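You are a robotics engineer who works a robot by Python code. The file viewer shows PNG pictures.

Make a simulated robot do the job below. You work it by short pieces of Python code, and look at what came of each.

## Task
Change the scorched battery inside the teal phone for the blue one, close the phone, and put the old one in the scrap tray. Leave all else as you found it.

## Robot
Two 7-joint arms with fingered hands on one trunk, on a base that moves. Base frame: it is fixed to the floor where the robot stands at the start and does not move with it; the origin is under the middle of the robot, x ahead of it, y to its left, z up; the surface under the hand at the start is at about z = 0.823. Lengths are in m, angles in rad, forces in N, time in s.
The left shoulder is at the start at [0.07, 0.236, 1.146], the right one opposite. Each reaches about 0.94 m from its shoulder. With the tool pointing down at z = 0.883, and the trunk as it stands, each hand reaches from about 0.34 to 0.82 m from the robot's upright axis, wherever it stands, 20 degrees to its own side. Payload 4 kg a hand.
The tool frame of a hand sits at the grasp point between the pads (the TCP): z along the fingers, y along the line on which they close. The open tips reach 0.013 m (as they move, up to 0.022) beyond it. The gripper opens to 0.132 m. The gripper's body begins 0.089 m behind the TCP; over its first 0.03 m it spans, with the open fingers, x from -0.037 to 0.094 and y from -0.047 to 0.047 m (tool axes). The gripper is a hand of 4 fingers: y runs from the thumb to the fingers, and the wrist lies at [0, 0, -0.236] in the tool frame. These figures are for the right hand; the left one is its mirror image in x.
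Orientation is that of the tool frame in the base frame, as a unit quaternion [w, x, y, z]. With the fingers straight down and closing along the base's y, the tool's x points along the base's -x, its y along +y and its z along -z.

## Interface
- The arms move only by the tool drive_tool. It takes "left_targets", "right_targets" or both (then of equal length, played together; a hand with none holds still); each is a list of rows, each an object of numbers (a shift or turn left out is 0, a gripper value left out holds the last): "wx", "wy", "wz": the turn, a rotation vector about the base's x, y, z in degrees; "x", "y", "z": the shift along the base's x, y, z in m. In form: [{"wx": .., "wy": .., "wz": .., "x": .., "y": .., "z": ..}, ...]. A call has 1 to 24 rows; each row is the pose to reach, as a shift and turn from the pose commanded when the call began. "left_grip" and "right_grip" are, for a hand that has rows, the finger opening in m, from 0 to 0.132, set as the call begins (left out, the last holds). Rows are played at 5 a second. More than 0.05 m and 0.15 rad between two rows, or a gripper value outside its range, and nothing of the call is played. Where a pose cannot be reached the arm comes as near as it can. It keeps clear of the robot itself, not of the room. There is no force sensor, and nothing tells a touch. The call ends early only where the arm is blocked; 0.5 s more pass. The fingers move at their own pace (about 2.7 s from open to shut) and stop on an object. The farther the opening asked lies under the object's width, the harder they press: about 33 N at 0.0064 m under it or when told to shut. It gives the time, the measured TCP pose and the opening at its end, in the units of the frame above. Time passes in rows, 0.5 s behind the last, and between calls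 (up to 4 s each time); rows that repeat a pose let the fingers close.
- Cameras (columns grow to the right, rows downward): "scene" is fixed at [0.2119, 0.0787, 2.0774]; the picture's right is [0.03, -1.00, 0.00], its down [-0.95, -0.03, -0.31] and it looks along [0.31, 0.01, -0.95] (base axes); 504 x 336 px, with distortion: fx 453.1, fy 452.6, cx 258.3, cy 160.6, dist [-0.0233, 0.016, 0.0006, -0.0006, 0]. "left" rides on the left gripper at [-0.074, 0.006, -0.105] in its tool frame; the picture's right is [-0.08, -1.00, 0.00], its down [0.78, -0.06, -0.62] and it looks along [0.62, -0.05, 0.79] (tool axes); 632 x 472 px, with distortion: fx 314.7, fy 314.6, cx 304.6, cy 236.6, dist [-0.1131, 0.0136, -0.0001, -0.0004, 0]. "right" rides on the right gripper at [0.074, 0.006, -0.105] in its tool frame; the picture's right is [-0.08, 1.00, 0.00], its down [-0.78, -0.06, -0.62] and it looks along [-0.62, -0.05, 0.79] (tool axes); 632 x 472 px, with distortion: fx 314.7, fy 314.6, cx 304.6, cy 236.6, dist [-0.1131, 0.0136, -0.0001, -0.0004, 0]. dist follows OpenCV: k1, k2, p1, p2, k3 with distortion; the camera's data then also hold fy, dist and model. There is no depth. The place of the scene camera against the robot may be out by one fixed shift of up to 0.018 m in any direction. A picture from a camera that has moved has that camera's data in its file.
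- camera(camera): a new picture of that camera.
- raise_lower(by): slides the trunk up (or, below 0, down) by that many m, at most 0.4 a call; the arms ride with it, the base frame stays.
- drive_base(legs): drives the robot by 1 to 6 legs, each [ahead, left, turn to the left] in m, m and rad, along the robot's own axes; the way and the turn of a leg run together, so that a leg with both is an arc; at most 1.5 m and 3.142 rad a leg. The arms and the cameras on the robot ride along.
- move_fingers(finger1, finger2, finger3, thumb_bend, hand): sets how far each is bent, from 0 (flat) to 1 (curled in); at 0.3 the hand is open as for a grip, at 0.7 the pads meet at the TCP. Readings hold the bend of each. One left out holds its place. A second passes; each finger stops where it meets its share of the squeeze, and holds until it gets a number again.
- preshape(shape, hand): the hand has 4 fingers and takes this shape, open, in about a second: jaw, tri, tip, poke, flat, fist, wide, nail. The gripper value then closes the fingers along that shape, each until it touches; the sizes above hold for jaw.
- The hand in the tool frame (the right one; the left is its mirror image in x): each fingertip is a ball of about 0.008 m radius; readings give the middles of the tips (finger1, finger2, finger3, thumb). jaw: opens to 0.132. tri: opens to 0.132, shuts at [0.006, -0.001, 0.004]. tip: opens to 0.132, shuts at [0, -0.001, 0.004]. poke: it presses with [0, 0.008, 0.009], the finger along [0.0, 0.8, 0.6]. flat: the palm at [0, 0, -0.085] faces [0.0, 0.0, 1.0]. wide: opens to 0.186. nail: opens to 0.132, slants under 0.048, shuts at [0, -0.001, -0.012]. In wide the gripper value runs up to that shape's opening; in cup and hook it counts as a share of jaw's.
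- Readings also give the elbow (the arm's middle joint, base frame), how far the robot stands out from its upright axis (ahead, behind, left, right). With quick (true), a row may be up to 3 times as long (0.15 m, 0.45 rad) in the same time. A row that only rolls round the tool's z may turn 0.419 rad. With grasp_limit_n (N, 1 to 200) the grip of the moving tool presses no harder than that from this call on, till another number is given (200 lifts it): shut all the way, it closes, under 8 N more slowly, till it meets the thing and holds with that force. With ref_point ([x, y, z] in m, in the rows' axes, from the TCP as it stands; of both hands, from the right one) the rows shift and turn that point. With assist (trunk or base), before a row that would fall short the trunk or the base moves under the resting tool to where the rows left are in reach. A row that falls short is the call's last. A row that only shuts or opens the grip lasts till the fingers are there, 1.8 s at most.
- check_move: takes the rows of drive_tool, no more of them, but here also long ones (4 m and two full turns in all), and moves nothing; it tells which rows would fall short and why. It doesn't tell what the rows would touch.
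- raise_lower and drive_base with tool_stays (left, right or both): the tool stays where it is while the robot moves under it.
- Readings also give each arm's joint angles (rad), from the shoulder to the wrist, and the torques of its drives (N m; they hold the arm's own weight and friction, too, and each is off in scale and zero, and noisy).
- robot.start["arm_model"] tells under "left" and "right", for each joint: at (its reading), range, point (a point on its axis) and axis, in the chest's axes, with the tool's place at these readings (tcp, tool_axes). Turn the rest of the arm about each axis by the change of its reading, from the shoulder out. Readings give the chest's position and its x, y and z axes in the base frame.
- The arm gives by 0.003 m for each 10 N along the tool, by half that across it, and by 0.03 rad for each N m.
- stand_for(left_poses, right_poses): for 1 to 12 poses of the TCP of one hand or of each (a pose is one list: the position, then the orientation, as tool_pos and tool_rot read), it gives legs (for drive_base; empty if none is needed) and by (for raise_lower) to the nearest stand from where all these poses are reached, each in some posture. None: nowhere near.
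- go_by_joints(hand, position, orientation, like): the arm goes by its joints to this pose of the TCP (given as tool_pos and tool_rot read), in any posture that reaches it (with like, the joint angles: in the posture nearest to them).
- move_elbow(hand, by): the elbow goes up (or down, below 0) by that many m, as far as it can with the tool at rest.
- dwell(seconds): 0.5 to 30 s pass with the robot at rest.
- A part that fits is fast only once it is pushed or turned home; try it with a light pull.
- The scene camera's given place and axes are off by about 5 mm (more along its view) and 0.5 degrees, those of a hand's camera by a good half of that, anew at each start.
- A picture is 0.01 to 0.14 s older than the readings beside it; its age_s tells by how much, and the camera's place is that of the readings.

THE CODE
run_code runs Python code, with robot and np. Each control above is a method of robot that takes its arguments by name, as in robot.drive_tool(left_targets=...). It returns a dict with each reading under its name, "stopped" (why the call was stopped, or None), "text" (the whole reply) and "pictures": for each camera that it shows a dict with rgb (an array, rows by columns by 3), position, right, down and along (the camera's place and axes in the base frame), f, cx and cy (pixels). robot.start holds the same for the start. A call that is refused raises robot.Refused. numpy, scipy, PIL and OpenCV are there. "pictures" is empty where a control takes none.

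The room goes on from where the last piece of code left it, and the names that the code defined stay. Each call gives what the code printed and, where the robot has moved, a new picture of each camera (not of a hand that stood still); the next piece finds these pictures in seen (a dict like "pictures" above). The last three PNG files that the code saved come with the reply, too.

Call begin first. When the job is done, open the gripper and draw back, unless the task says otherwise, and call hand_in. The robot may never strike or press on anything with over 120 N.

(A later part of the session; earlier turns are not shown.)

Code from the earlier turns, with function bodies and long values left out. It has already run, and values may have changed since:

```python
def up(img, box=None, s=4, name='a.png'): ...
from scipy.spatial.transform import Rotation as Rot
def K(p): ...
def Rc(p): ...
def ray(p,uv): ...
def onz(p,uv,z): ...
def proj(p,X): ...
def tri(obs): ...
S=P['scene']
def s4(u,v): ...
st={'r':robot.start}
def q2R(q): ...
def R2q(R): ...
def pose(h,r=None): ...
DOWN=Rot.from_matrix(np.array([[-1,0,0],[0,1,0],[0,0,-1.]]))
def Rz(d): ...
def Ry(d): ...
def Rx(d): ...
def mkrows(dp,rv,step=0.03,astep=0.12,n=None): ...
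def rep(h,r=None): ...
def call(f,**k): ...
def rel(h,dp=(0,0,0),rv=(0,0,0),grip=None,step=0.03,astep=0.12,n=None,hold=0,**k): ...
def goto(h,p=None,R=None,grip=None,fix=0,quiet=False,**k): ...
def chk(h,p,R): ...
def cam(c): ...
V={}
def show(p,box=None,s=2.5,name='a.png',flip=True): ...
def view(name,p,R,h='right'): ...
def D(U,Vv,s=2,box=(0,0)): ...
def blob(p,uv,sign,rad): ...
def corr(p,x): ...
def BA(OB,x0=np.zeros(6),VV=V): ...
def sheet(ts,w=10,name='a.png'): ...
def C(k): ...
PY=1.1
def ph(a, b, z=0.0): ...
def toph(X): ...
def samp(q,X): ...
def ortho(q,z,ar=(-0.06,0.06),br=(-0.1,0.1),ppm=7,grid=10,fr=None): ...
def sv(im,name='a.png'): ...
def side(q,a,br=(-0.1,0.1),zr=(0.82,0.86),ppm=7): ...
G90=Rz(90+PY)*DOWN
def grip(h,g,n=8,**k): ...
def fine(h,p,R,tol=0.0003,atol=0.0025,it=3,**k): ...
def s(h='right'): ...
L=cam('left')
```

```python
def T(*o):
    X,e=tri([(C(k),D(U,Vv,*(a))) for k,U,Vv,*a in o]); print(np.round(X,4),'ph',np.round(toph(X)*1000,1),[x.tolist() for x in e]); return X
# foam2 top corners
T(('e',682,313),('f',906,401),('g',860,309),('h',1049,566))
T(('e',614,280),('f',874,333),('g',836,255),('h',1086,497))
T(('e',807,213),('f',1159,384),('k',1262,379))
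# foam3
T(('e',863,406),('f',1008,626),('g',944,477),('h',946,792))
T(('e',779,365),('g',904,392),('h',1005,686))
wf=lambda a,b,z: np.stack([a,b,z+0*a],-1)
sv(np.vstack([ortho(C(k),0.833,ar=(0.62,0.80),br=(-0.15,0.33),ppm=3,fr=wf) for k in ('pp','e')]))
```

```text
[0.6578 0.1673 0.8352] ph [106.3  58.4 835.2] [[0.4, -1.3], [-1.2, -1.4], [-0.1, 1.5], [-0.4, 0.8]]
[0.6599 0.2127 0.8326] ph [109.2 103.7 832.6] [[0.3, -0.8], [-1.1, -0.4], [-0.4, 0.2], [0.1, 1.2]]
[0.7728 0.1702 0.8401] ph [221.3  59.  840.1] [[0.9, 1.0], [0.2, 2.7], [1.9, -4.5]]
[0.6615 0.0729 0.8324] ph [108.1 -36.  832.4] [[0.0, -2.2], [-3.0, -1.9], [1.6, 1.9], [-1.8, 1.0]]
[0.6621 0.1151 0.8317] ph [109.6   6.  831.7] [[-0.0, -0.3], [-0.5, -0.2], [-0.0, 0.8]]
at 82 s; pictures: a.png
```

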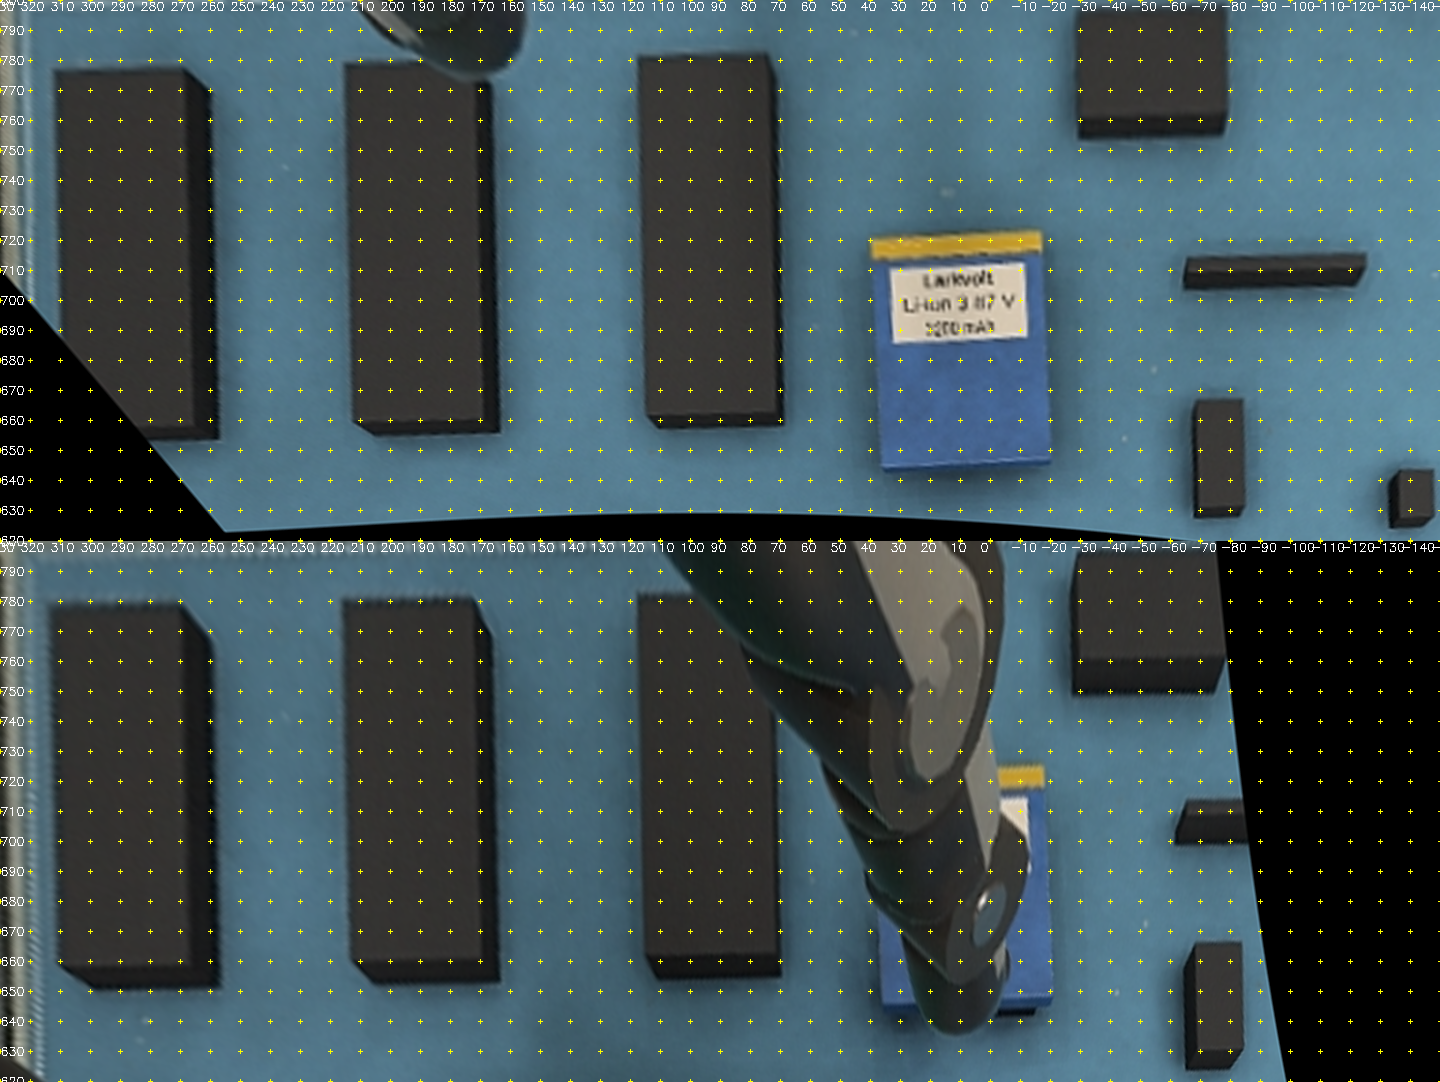

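```python
G0=Rz(PY)*DOWN
for p,R in [((0.72,0.1925,0.84),G0),((0.722,0.095,0.84),G0),((0.70,0.095,0.84),G0),((0.70,0.1925,0.84),G0),((0.68,0.01,0.84),G0),((0.71,-0.095,0.84),G90),((0.555,0.265,0.845),G90)]:
    print(p); chk('right',p,R)
```

```text
(0.72, 0.1925, 0.84)
right hand would fall short: row 3, 4, 5, 6, 7, 8, 9, 10, 11 (row 3: the arm would meet the robot's body; short by 0.008 m and 0.07 rad; no clear posture reaches the last pose from here; it does with the base 0.141 m ahead and 0.141 to the left; with assist the robot looks for a place from which the rows are in reach)
right fingertips at the last pose, as now bent (base frame): [[0.698, 0.235, 0.834], [0.721, 0.235, 0.834], [0.744, 0.235, 0.834], [0.722, 0.145, 0.835]]
(0.722, 0.095, 0.84)
right hand would fall short: row 5, 6, 7, 8, 9, 10, 11 (row 5: the arm would meet the robot's body; short by 0.012 m and 0.087 rad; no clear posture reaches the last pose from here; it does with the base 0.1 m ahead and 0.0 to the left; it does with the tool turned by [0.384, -0.367, 0.0] rad about the base axes; with assist the robot looks for a place from which the rows are in reach)
right fingertips at the last pose, as now bent (base frame): [[0.7, 0.137, 0.834], [0.723, 0.138, 0.834], [0.746, 0.137, 0.834], [0.724, 0.048, 0.835]]
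(0.7, 0.095, 0.84)
right hand would fall short: row 6, 7, 8, 9, 10, 11 (row 6: the arm would meet the robot's body; short by 0.013 m and 0.14 rad; no clear posture reaches the last pose from here; it does with the base 0.1 m ahead and 0.0 to the left; it does with the tool turned by [0.192, -0.175, 0.0] rad about the base axes; with assist the robot looks for a place from which the rows are in reach)
right fingertips at the last pose, as now bent (base frame): [[0.678, 0.137, 0.834], [0.701, 0.138, 0.834], [0.724, 0.137, 0.834], [0.702, 0.048, 0.835]]
(0.7, 0.1925, 0.84)
right hand would fall short: row 3, 4, 5, 6, 7, 8, 9, 10, 11 (row 3: the arm would meet the robot's body; short by 0.004 m and 0.035 rad; no clear posture reaches the last pose from here; it does with the base 0.2 m ahead and 0.0 to the left; it does with the tool turned by [0.384, -0.367, 0.0] rad about the base axes; with assist the robot looks for a place from which the rows are in reach)
right fingertips at the last pose, as now bent (base frame): [[0.678, 0.235, 0.834], [0.701, 0.235, 0.834], [0.724, 0.235, 0.834], [0.702, 0.145, 0.835]]
(0.68, 0.01, 0.84)
every row is in reach
right fingertips at the last pose, as now bent (base frame): [[0.658, 0.052, 0.834], [0.681, 0.053, 0.834], [0.704, 0.052, 0.834], [0.682, -0.037, 0.835]]
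(0.71, -0.095, 0.84)
every row is in reach
right fingertips at the last pose, as now bent (base frame): [[0.669, -0.119, 0.834], [0.668, -0.096, 0.834], [0.669, -0.073, 0.834], [0.758, -0.094, 0.835]]
(0.555, 0.265, 0.845)
right hand would fall short: row 2, 3, 4 (row 2: the arm would meet the robot's body; short by 0.036 m and 0.0 rad; no clear posture reaches the last pose from here; it does with the base 0.071 m ahead and 0.071 to the left; it does with the tool turned by [0.524, 0.017, 0.0] rad about the base axes; with assist the robot looks for a place from which the rows are in reach)
right fingertips at the last pose, as now bent (base frame): [[0.514, 0.241, 0.839], [0.513, 0.264, 0.839], [0.514, 0.287, 0.839], [0.603, 0.266, 0.84]]
at 82 s; pictures: scene
```

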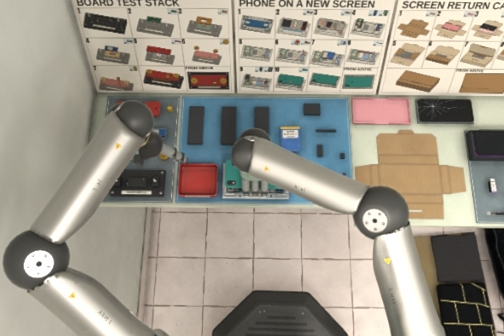

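```python
def PZ(p,R): return [float(x) for x in list(p)+R2q(R)]
need=[((0.5527,0.1069,0.845),G90),((0.5527,0.1069,0.92),G90),((0.68,0.01,0.84),G0),((0.71,-0.095,0.83),G90)]
for extra in ([((0.722,0.095,0.835),G0)],[((0.72,0.1925,0.835),G0)],[((0.722,0.095,0.835),G0),((0.55,0.265,0.84),G90)],[((0.72,0.1925,0.835),G0),((0.55,0.265,0.84),G90),((0.55,0.265,0.9),G90)]):
    r=robot.stand_for(right_poses=[PZ(*a) for a in need+extra]); print(r['text'])
```

```text
legs: [[0.15, 0.075, 0.0]]
by: 0.0
legs: [[0.225, 0.075, 0.0]]
by: 0.0
legs: [[0.15, 0.075, 0.0]]
by: 0.0
legs: [[0.225, 0.075, 0.0]]
by: 0.0
at 82 s; pictures: scene
```

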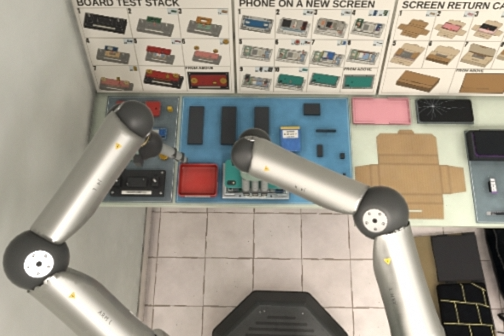

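```python
print('table left-front corner',onz(C('e'),D(45,222),0.821))
print('wall foot',onz(C('g'),D(100,565),0.0),onz(C('g'),D(430,540),0.0),onz(C('i'),D(875,435),0.0),onz(C('i'),D(800,295),0.0))
print('base outline in scene',[onz(S,uv,0.2)[:2] for uv in [(251,292),(306,293),(213,330),(341,332)]])
print('floor stuff',[onz(S,uv,0.0)[:2] for uv in [(409,237),(421,332)]])
rel('right',(0,0,0.04),n=4); s()
r=rel('left',(0,-0.04,0.03),n=4,grip=0.03); print(r['left_elbow'],r['stands out'],r['left_tool_pos'])
r=rel('left',(0,-0.03,0.03),n=4); print(r['left_elbow'],r['stands out'],r['left_tool_pos'])
```

```text
table left-front corner [0.4754 0.6152 0.821 ]
wall foot [-0.5088  0.5765  0.    ] [0.1732 0.5973 0.    ] [-0.226   0.6315  0.    ] [-0.7461  0.5799  0.    ]
base outline in scene [array([0.2662, 0.1095]), array([ 0.2694, -0.1097]), array([0.1186, 0.252 ]), array([ 0.1273, -0.2463])]
floor stuff [array([ 0.5373, -0.6017]), array([ 0.1286, -0.6265])]
t 83.6 ph mm [ -1.   -0.6 938.2] rot [-0.16 -0.    0.2 ] gap 0.0718 tq [21.2, 5.61, 7.3, -5.78, 0.06, -0.21, 0.09]
[0.2702, 0.4168, 1.3639] [0.652, 0.288, 0.504, 0.303] [0.5516, 0.3191, 1.0445]
[0.2662, 0.3866, 1.388] [0.654, 0.288, 0.473, 0.303] [0.5525, 0.2879, 1.0748]
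at 87 s; pictures: scene, right, left
```

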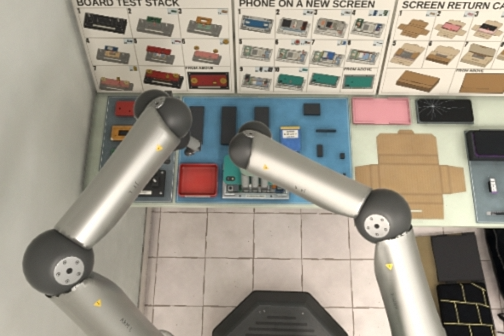

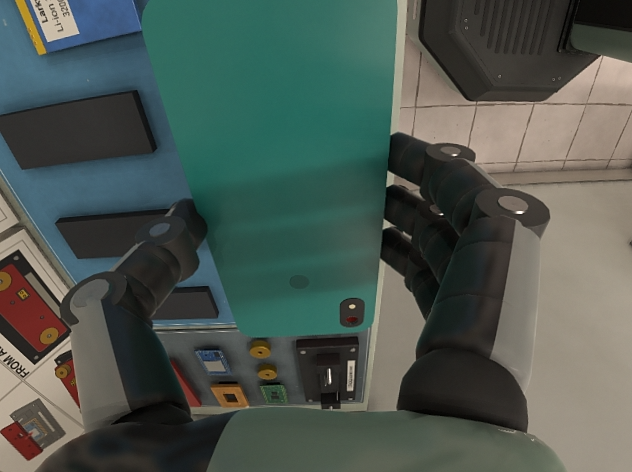

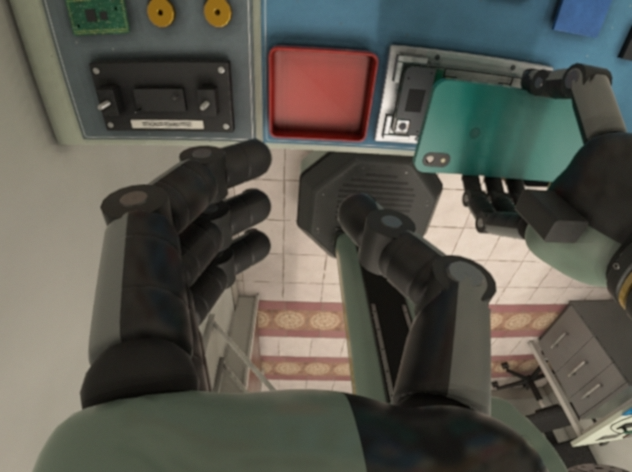

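```python
r=call('drive_base',legs=[[0.0875,-0.071,0.436]],tool_stays='right')
print(r['text']); s()
for p,R in [((0.72,0.1925,0.835),G0),((0.68,0.01,0.84),G0),((0.71,-0.095,0.83),G90),((0.55,0.265,0.84),G90),((0.5527,0.1069,0.84),G90)]:
    print(p); chk('right',p,R)
```

```text
time: 91.1
left_tool_pos: [0.4807, 0.4418, 1.0753]
left_tool_rot: [-0.001, -0.216, 0.976, -0.001]
left_finger_gap: 0.0295
left_shape: jaw
left_bend: [0.61, 0.61, 0.61, 0.61]
left_fingertips: [[-0.0234, 0.0241, 0.0053], [0.0002, 0.0233, 0.0052], [0.023, 0.0225, 0.0054], [0.0004, -0.0234, 0.0026]]
left_joint angles: [2.539, 0.513, -2.424, 1.552, -1.356, 0.806, -2.381]
left_joint torques: [14.64, -3.18, 6.93, -3.59, -0.08, -0.16, -0.43]
left_elbow: [0.1774, 0.4128, 1.3857]
right_tool_pos: [0.5535, 0.1054, 0.9387]
right_tool_rot: [0.002, 0.716, -0.698, -0.001]
right_finger_gap: 0.0718
right_shape: jaw
right_bend: [0.49, 0.49, 0.49, 0.48]
right_fingertips: [[0.0222, 0.043, 0.0052], [0.0007, 0.0423, 0.0047], [-0.0224, 0.0424, 0.0052], [0.0003, -0.0463, 0.0035]]
right_joint angles: [2.075, 0.321, -1.854, 1.859, -1.321, 0.428, 0.365]
right_joint torques: [18.32, -0.63, 9.74, -4.12, 0.27, -0.12, -0.02]
right_elbow: [0.5713, -0.1819, 1.2978]
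trunk travel left (down, up): [-0.621, 0.319]
robot x, y, heading: [0.1048, -0.0533, 0.438]
stands out: [0.653, 0.288, 0.473, 0.382]
chest position: [0.1047, -0.0494, 1.1401]
chest axes: [[0.9063, 0.4227, -0.0036], [-0.4227, 0.9063, -0.0005], [0.0031, 0.0019, 1.0]]
t 91.1 ph mm [  0.8  -1.5 938.7] rot [-0.08  0.24  0.36] gap 0.0718 tq [18.32, -0.63, 9.74, -4.12, 0.27, -0.12, -0.02]
(0.72, 0.1925, 0.835)
every row is in reach
right fingertips at the last pose, as now bent (base frame): [[0.696, 0.235, 0.829], [0.719, 0.235, 0.829], [0.742, 0.235, 0.829], [0.721, 0.146, 0.83]]
(0.68, 0.01, 0.84)
every row is in reach
right fingertips at the last pose, as now bent (base frame): [[0.656, 0.053, 0.834], [0.679, 0.052, 0.834], [0.702, 0.053, 0.834], [0.681, -0.037, 0.835]]
(0.71, -0.095, 0.83)
every row is in reach
right fingertips at the last pose, as now bent (base frame): [[0.668, -0.119, 0.824], [0.668, -0.096, 0.824], [0.668, -0.073, 0.824], [0.757, -0.094, 0.825]]
(0.55, 0.265, 0.84)
every row is in reach
right fingertips at the last pose, as now bent (base frame): [[0.508, 0.241, 0.834], [0.508, 0.264, 0.834], [0.508, 0.287, 0.834], [0.597, 0.266, 0.835]]
(0.5527, 0.1069, 0.84)
every row is in reach
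right fingertips at the last pose, as now bent (base frame): [[0.51, 0.083, 0.834], [0.511, 0.106, 0.834], [0.51, 0.129, 0.834], [0.6, 0.108, 0.835]]
at 91 s; pictures: scene, left
```

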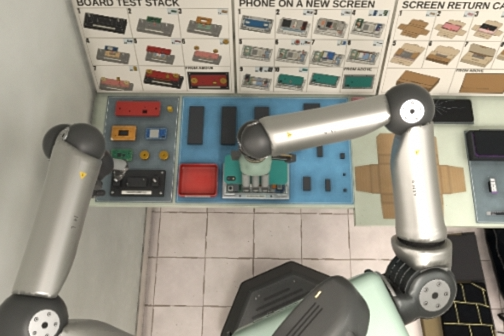

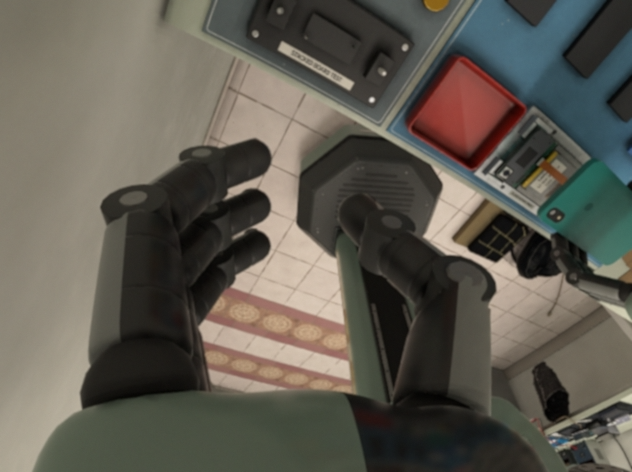

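```python
V['n1']=cam('right')
goto('right',(0.72,0.1925,0.90),G0,step=0.015,astep=0.08,hold=3)
V['n2']=cam('right')
sv(np.vstack([ortho(C('n1'),0.8327,ar=(0.62,0.80),br=(-0.15,0.33),ppm=3,fr=wf),ortho(C('n2'),0.8327,ar=(0.62,0.80),br=(-0.15,0.33),ppm=3,fr=wf)]))
```

```text
right pos [0.7209 0.1923 0.8998] rv(deg, from DOWN) [-0.11 -0.23  0.92] gap 0.0721 stopped None
at 96 s; pictures: scene, right, a.png
```

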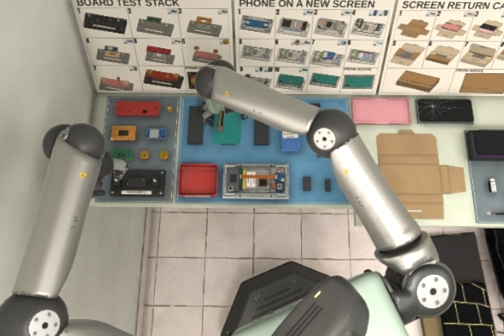

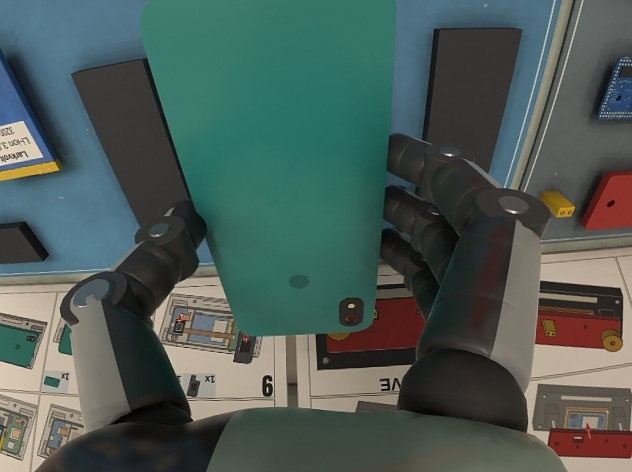

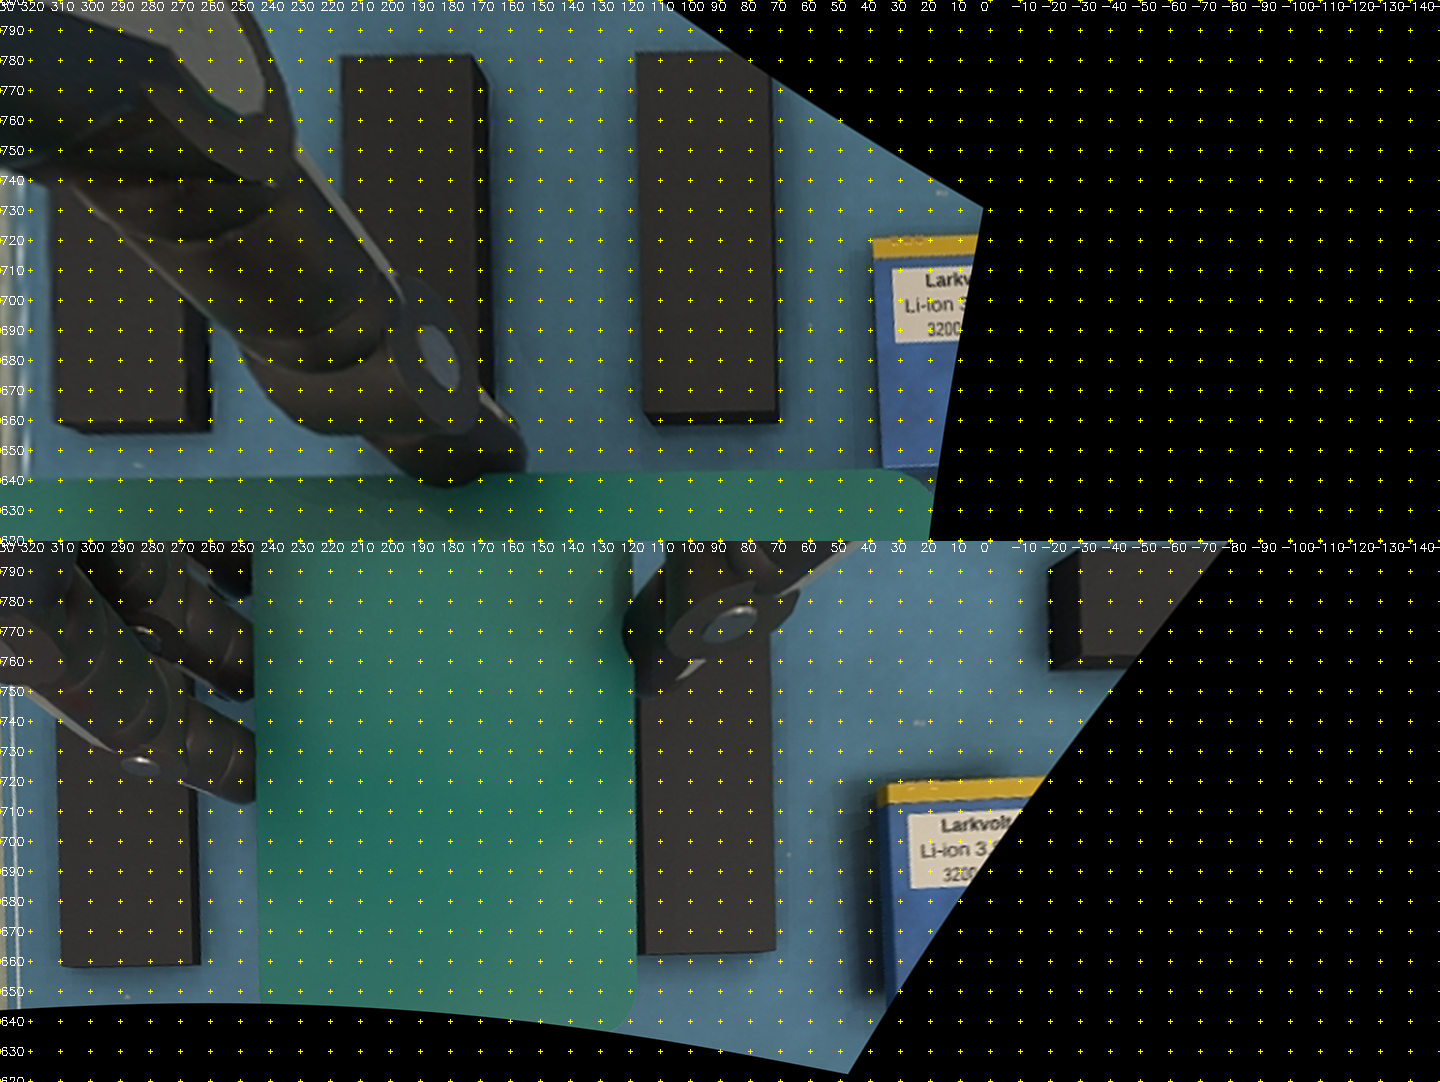

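```python
AM=robot.start['arm_model']
def FK(h,r=None):
    r=r or st['r']; m=AM[h]; q=np.array(r[h+'_joint angles']); R=np.eye(3); t=np.zeros(3); ax=[];pt=[]
    for i in range(7):
        a=R@np.array(m['axis'][i]); a/=np.linalg.norm(a); p=R@np.array(m['point'][i])+t
        ax.append(a); pt.append(p)
        Ri=Rot.from_rotvec(a*(q[i]-m['at'][i])).as_matrix(); R=Ri@R; t=Ri@(t-p)+p
    tcp=R@np.array(m['tcp'])+t; Cm=np.array(r['chest axes']).T; cp=np.array(r['chest position'])
    J=np.array([np.r_[Cm@np.cross(a,tcp-p),Cm@a] for a,p in zip(ax,pt)]).T
    return Cm@tcp+cp,J
print(FK('right')[0],pose('right')[0])
T0={}
def tare(h='right'): T0[h]=np.array(st['r'][h+'_joint torques'])
def force(h='right'):
    J=FK(h)[1]; d=np.array(st['r'][h+'_joint torques'])-T0[h]; w=1/np.array([0.6,0.6,0.4,0.4,0.12,0.08,0.05])
    return -np.linalg.lstsq(J[:3].T*w[:,None],d*w,rcond=None)[0]   # force on the hand
def s(h='right',R0=None,fr=True):
    r=st['r']; p,R=pose(h)
    R0=R0 or (G90 if (R*G90.inv()).magnitude()<(R*G0.inv()).magnitude() else G0)
    print('t',r['time'],'xyz',np.round(p*1000,1),'ph',np.round(toph(p)*1000,1)[:2],'rot',np.round((R*R0.inv()).as_rotvec(degrees=True),2),'gap',r[h+'_finger_gap'],'F',np.round(force(h),1) if h in T0 else '')
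goto('right',(0.7205,0.193,0.85),G0,step=0.008,hold=2); tare(); s()
for i in range(6):
    rel('right',(0,0,-0.002),n=1,hold=1); s()
    if force()[2]>6: break
```

```text
[0.7189 0.1899 0.9023] [0.7209 0.1923 0.8998]
right pos [0.719  0.1936 0.849 ] rv(deg, from DOWN) [-0.11  0.23  1.03] gap 0.0721 stopped None
t 97.7 xyz [719.  193.6 849. ] ph [167.9  83.5] rot [-0.12  0.23 -0.07] gap 0.0721 F [-0. -0. -0.]
t 98.3 xyz [720.4 195.2 845.8] ph [169.4  85.1] rot [-0.12  0.34 -0.07] gap 0.0721 F [ 0.3 -0.2  0.8]
t 98.8 xyz [719.3 194.3 844.5] ph [168.2  84.2] rot [-0.12  0.34 -0.07] gap 0.0721 F [ 0.  -0.5  0.5]
t 99.3 xyz [720.5 193.8 843.6] ph [169.4  83.7] rot [-0.12  0.23 -0.07] gap 0.0721 F [-0.  -0.2  2.3]
t 99.8 xyz [720.3 193.5 840.2] ph [169.2  83.4] rot [-0.12  0.34 -0.07] gap 0.0721 F [0.1 0.1 1. ]
t 100.3 xyz [720.3 191.7 840.8] ph [169.2  81.6] rot [-0.12  0.23 -0.07] gap 0.0721 F [ 0.  -0.2  1.5]
t 100.9 xyz [721.2 194.4 838. ] ph [170.1  84.2] rot [-0.    0.23 -0.07] gap 0.0721 F [-0.7 -0.3  3.9]
at 101 s; pictures: scene, right
```

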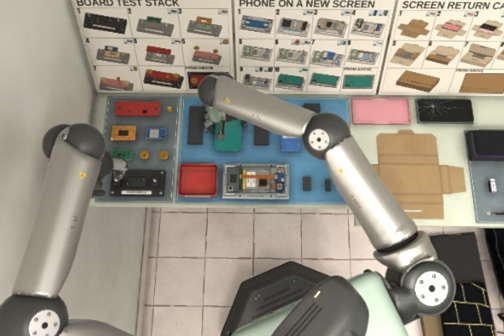

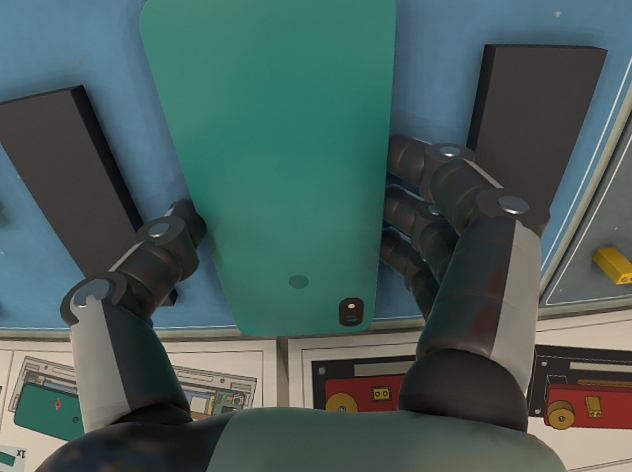

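```python
r=grip('right',0.09,n=5); s()
V['rel1']=cam('right')
rel('right',(0,0,0.06),n=6); s()
V['rel2']=cam('right')
grip('right',0.132,n=1)
view('o1',(0.5527,0.07,0.89),G90)
show(V['rel2'],None,1.5,'a.png'); show(V['o1'],(180,100,500,472),4,'b.png')
```

```text
grip 0.09 gap 0.0912 tips [[0.0221, 0.0523, 0.005], [0.0002, 0.0533, 0.0057], [-0.0234, 0.0542, 0.0056], [-0.0002, -0.0553, 0.0042]] [0.43, 0.43, 0.42, 0.42]
t 103.1 xyz [720.8 193.7 837.3] ph [169.7  83.6] rot [-0.12  0.23 -0.07] gap 0.0912 F [0.4 0.1 0.2]
t 104.7 xyz [719.7 194.2 896.7] ph [168.6  84.1] rot [-0.12  0.23 -0.07] gap 0.0912 F [0.6 0.2 0.7]
grip 0.132 gap 0.1317 tips [[0.0229, 0.0732, 0.0052], [-0.0004, 0.0737, 0.0053], [-0.0232, 0.0738, 0.0059], [0.0, -0.0761, 0.0031]] [0.3, 0.3, 0.3, 0.3]
right pos [0.5539 0.0675 0.891 ] rv(deg, from DOWN) [ 0.13 -0.13 91.3 ] gap 0.1317 stopped None
at 110 s; pictures: scene, right, a.png, b.png
```

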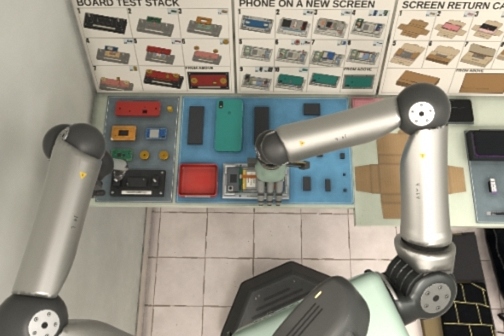

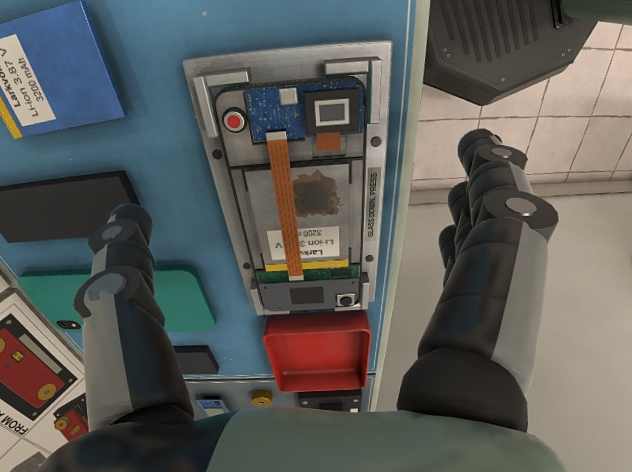

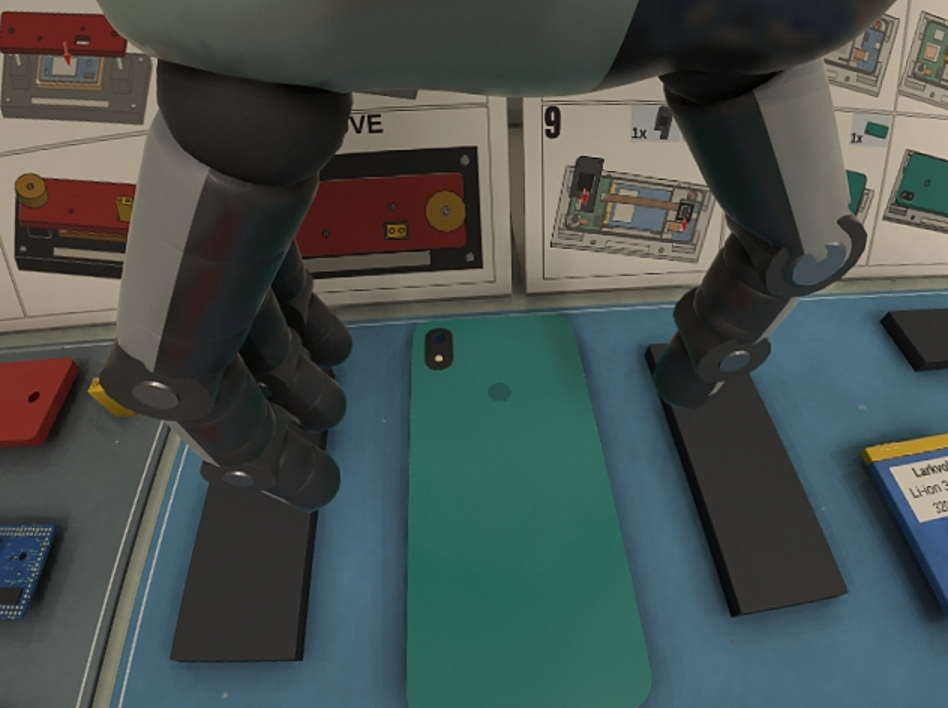

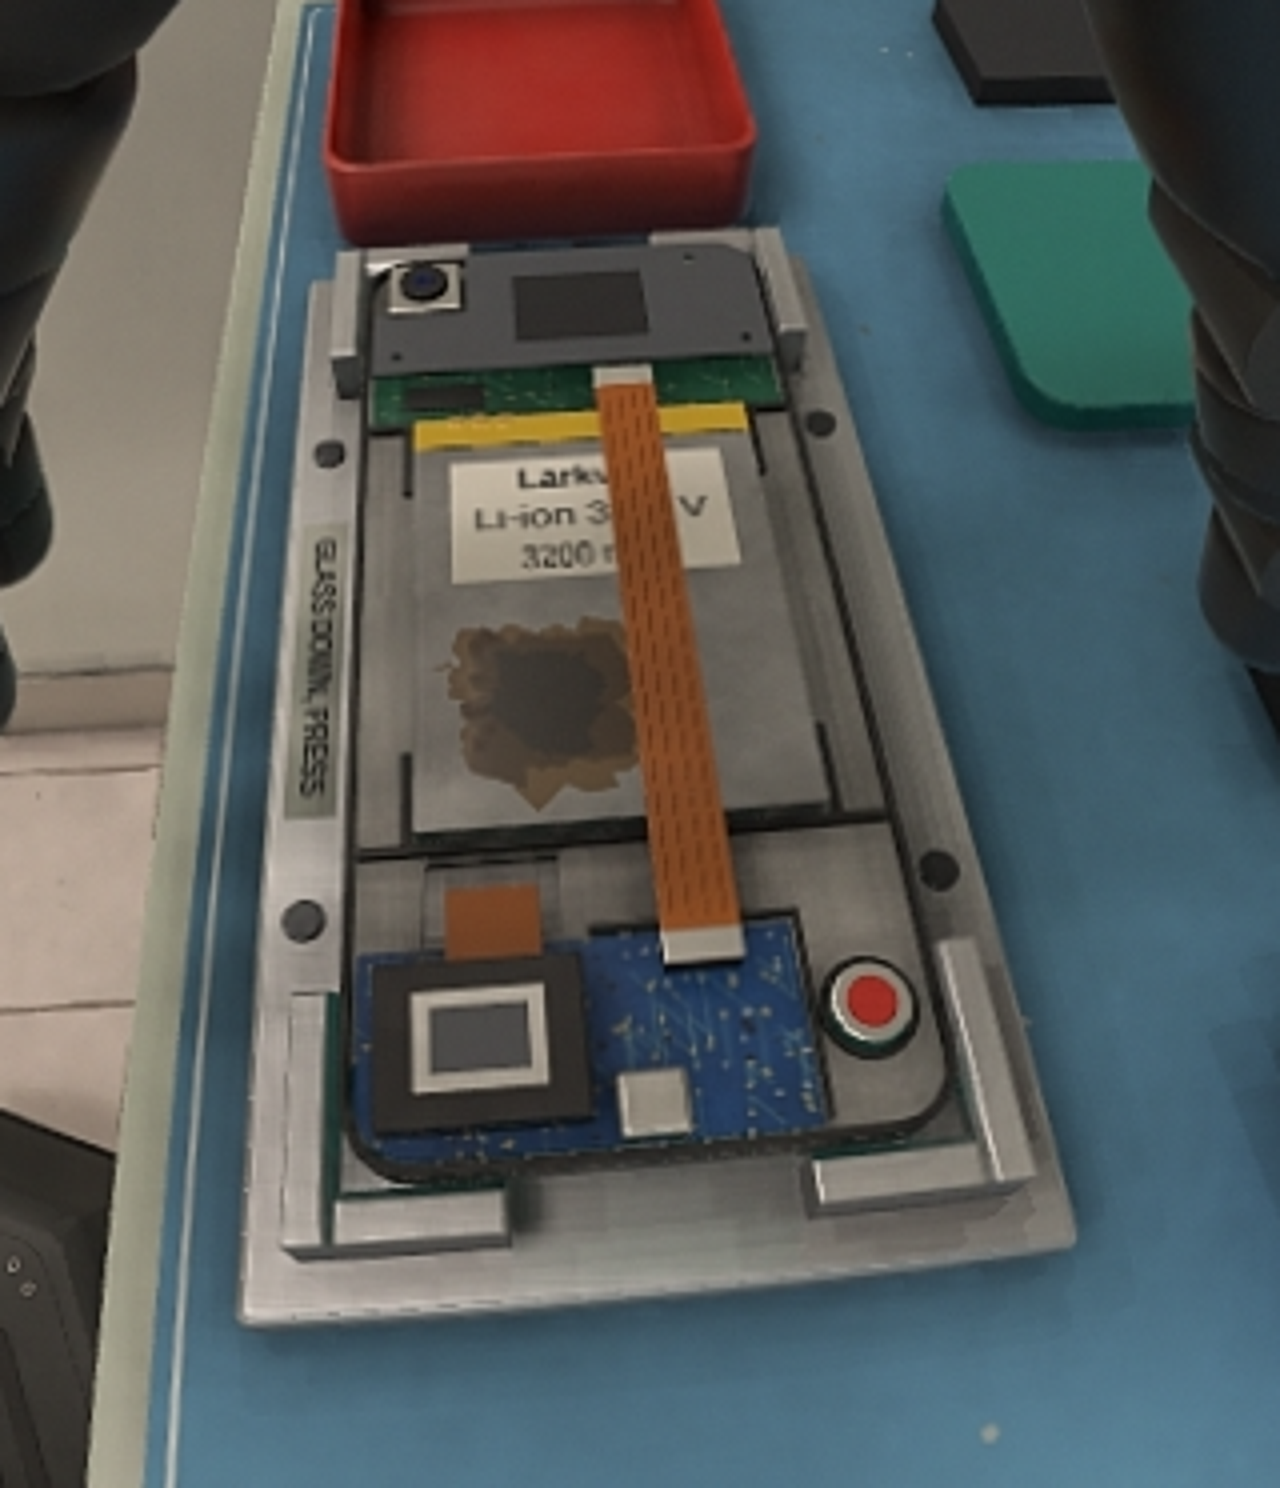

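```python
view('o2',(0.5527,0.11,0.875),G90)
view('o3',(0.5527,0.085,0.885),Rz(90+PY)*Ry(22)*DOWN)
view('o4',(0.55,0.107,0.885),G0)
view('o5',(0.53,0.107,0.875),Rz(PY)*Ry(-35)*DOWN)
show(V['o3'],(160,100,500,472),3.5,'a.png'); show(V['o4'],(100,150,600,450),3,'b.png'); show(V['o5'],(130,220,560,420),3.6,'c.png')
```

```text
right pos [0.5524 0.1108 0.8738] rv(deg, from DOWN) [-0.13  0.64 91.13] gap 0.1317 stopped None
right pos [0.5509 0.0852 0.8849] rv(deg, from DOWN) [-17.32  17.45  89.92] gap 0.1317 stopped None
right pos [0.5518 0.1083 0.8855] rv(deg, from DOWN) [-0.23 -0.23  0.92] gap 0.1317 stopped None
right pos [0.5306 0.1065 0.8754] rv(deg, from DOWN) [  0.23 -35.17   0.82] gap 0.1317 stopped None
at 120 s; pictures: scene, right, a.png, b.png, c.png
```

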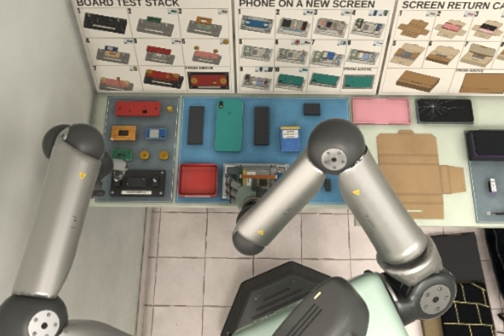

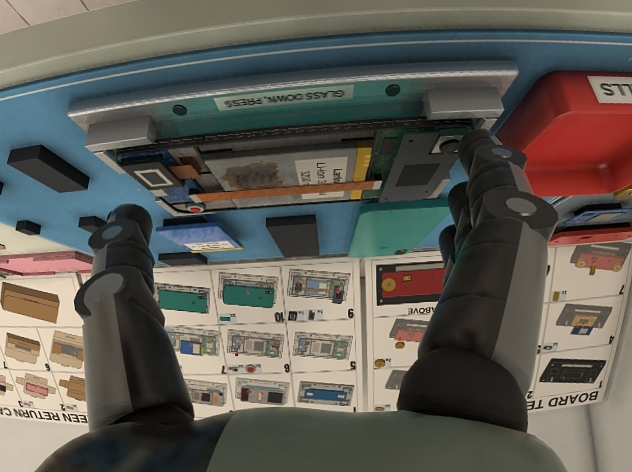

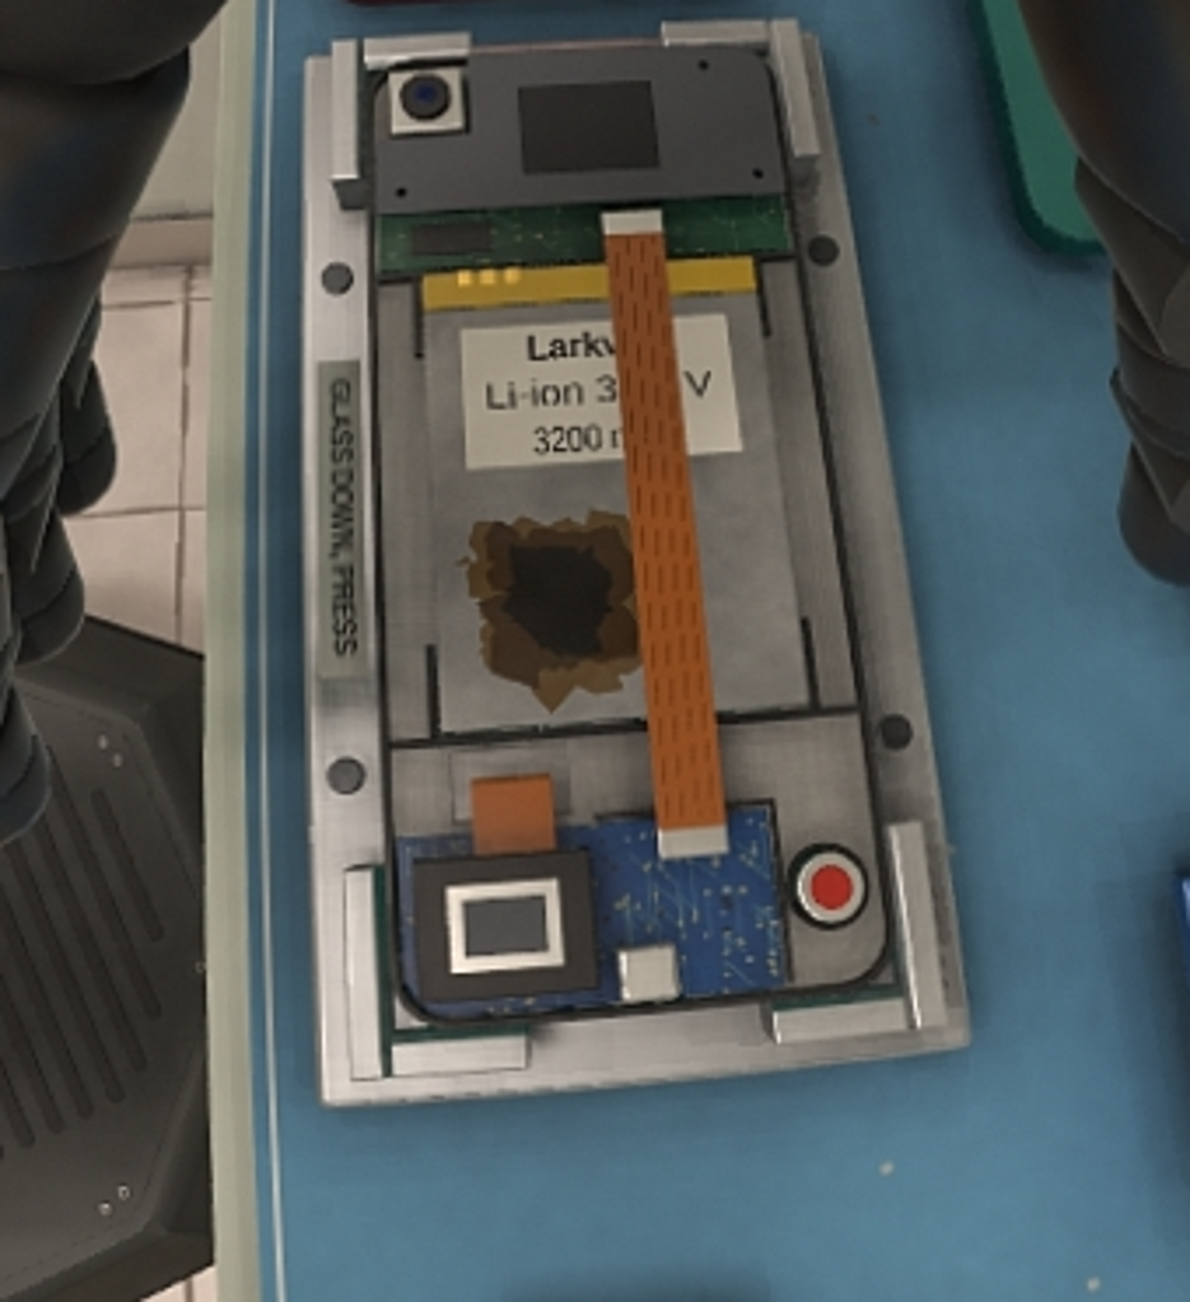

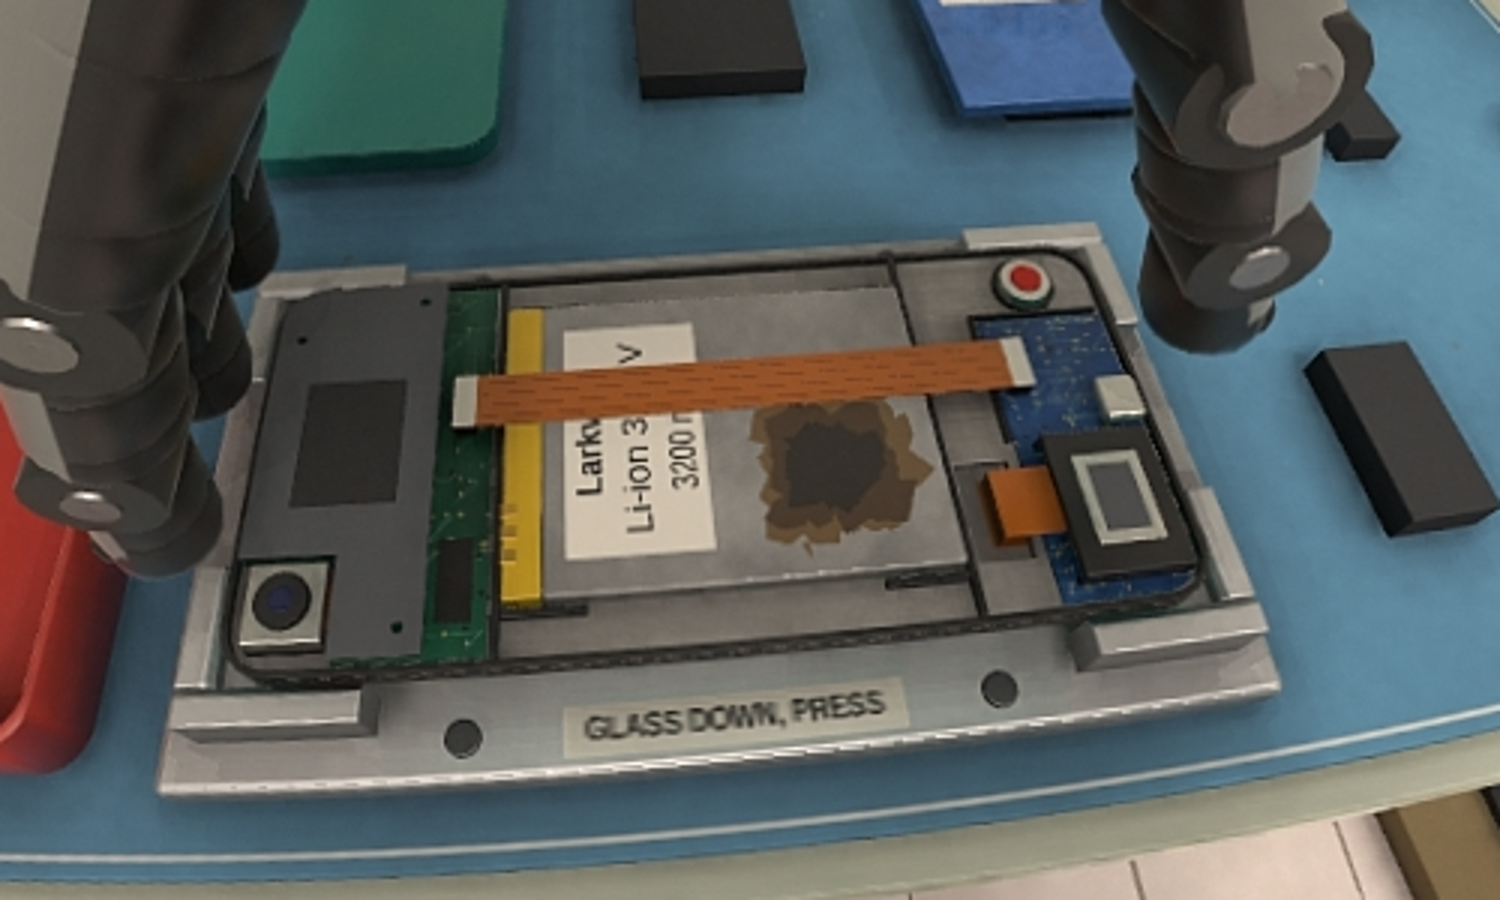

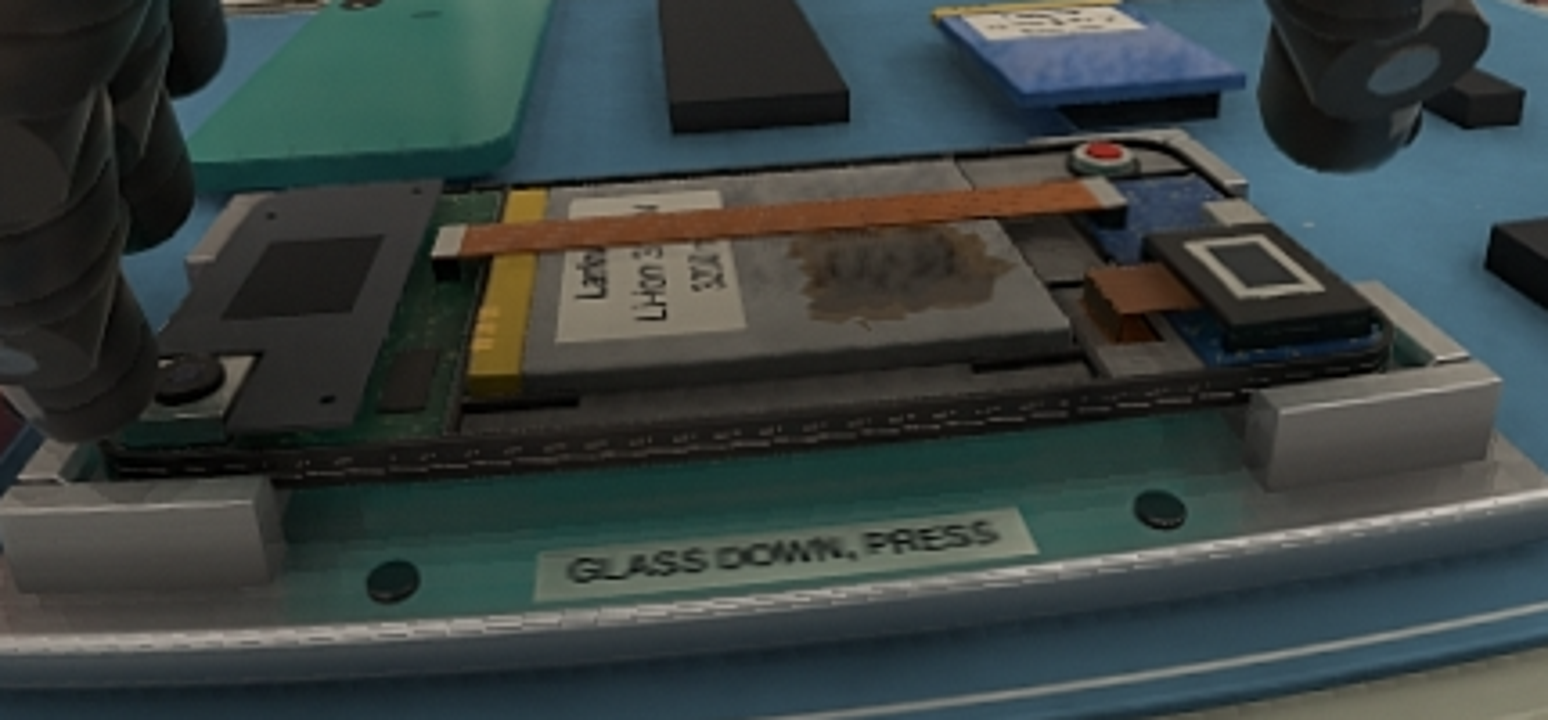

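```python
view('o6',(0.5527,0.10,0.89),Rz(45)*DOWN)
view('o7',(0.56,0.10,0.885),Rz(135)*DOWN)
view('o8',(0.565,0.10,0.885),Rz(180)*DOWN)
show(V['o7'],(160,100,500,472),3.5,'a.png'); show(V['o8'],(100,150,600,450),3,'b.png'); show(V['o2'],(160,100,500,472),3.5,'c.png')
```

```text
right pos [0.5514 0.0993 0.8889] rv(deg, from DOWN) [ 0.   -0.12 45.03] gap 0.1317 stopped None
right pos [0.5593 0.0991 0.8855] rv(deg, from DOWN) [ -0.     0.15 135.33] gap 0.1317 stopped None
right pos [0.5659 0.1009 0.8843] rv(deg, from DOWN) [  -0.54   -0.18 -179.88] gap 0.1317 stopped None
at 130 s; pictures: scene, right, a.png, b.png, c.png
```

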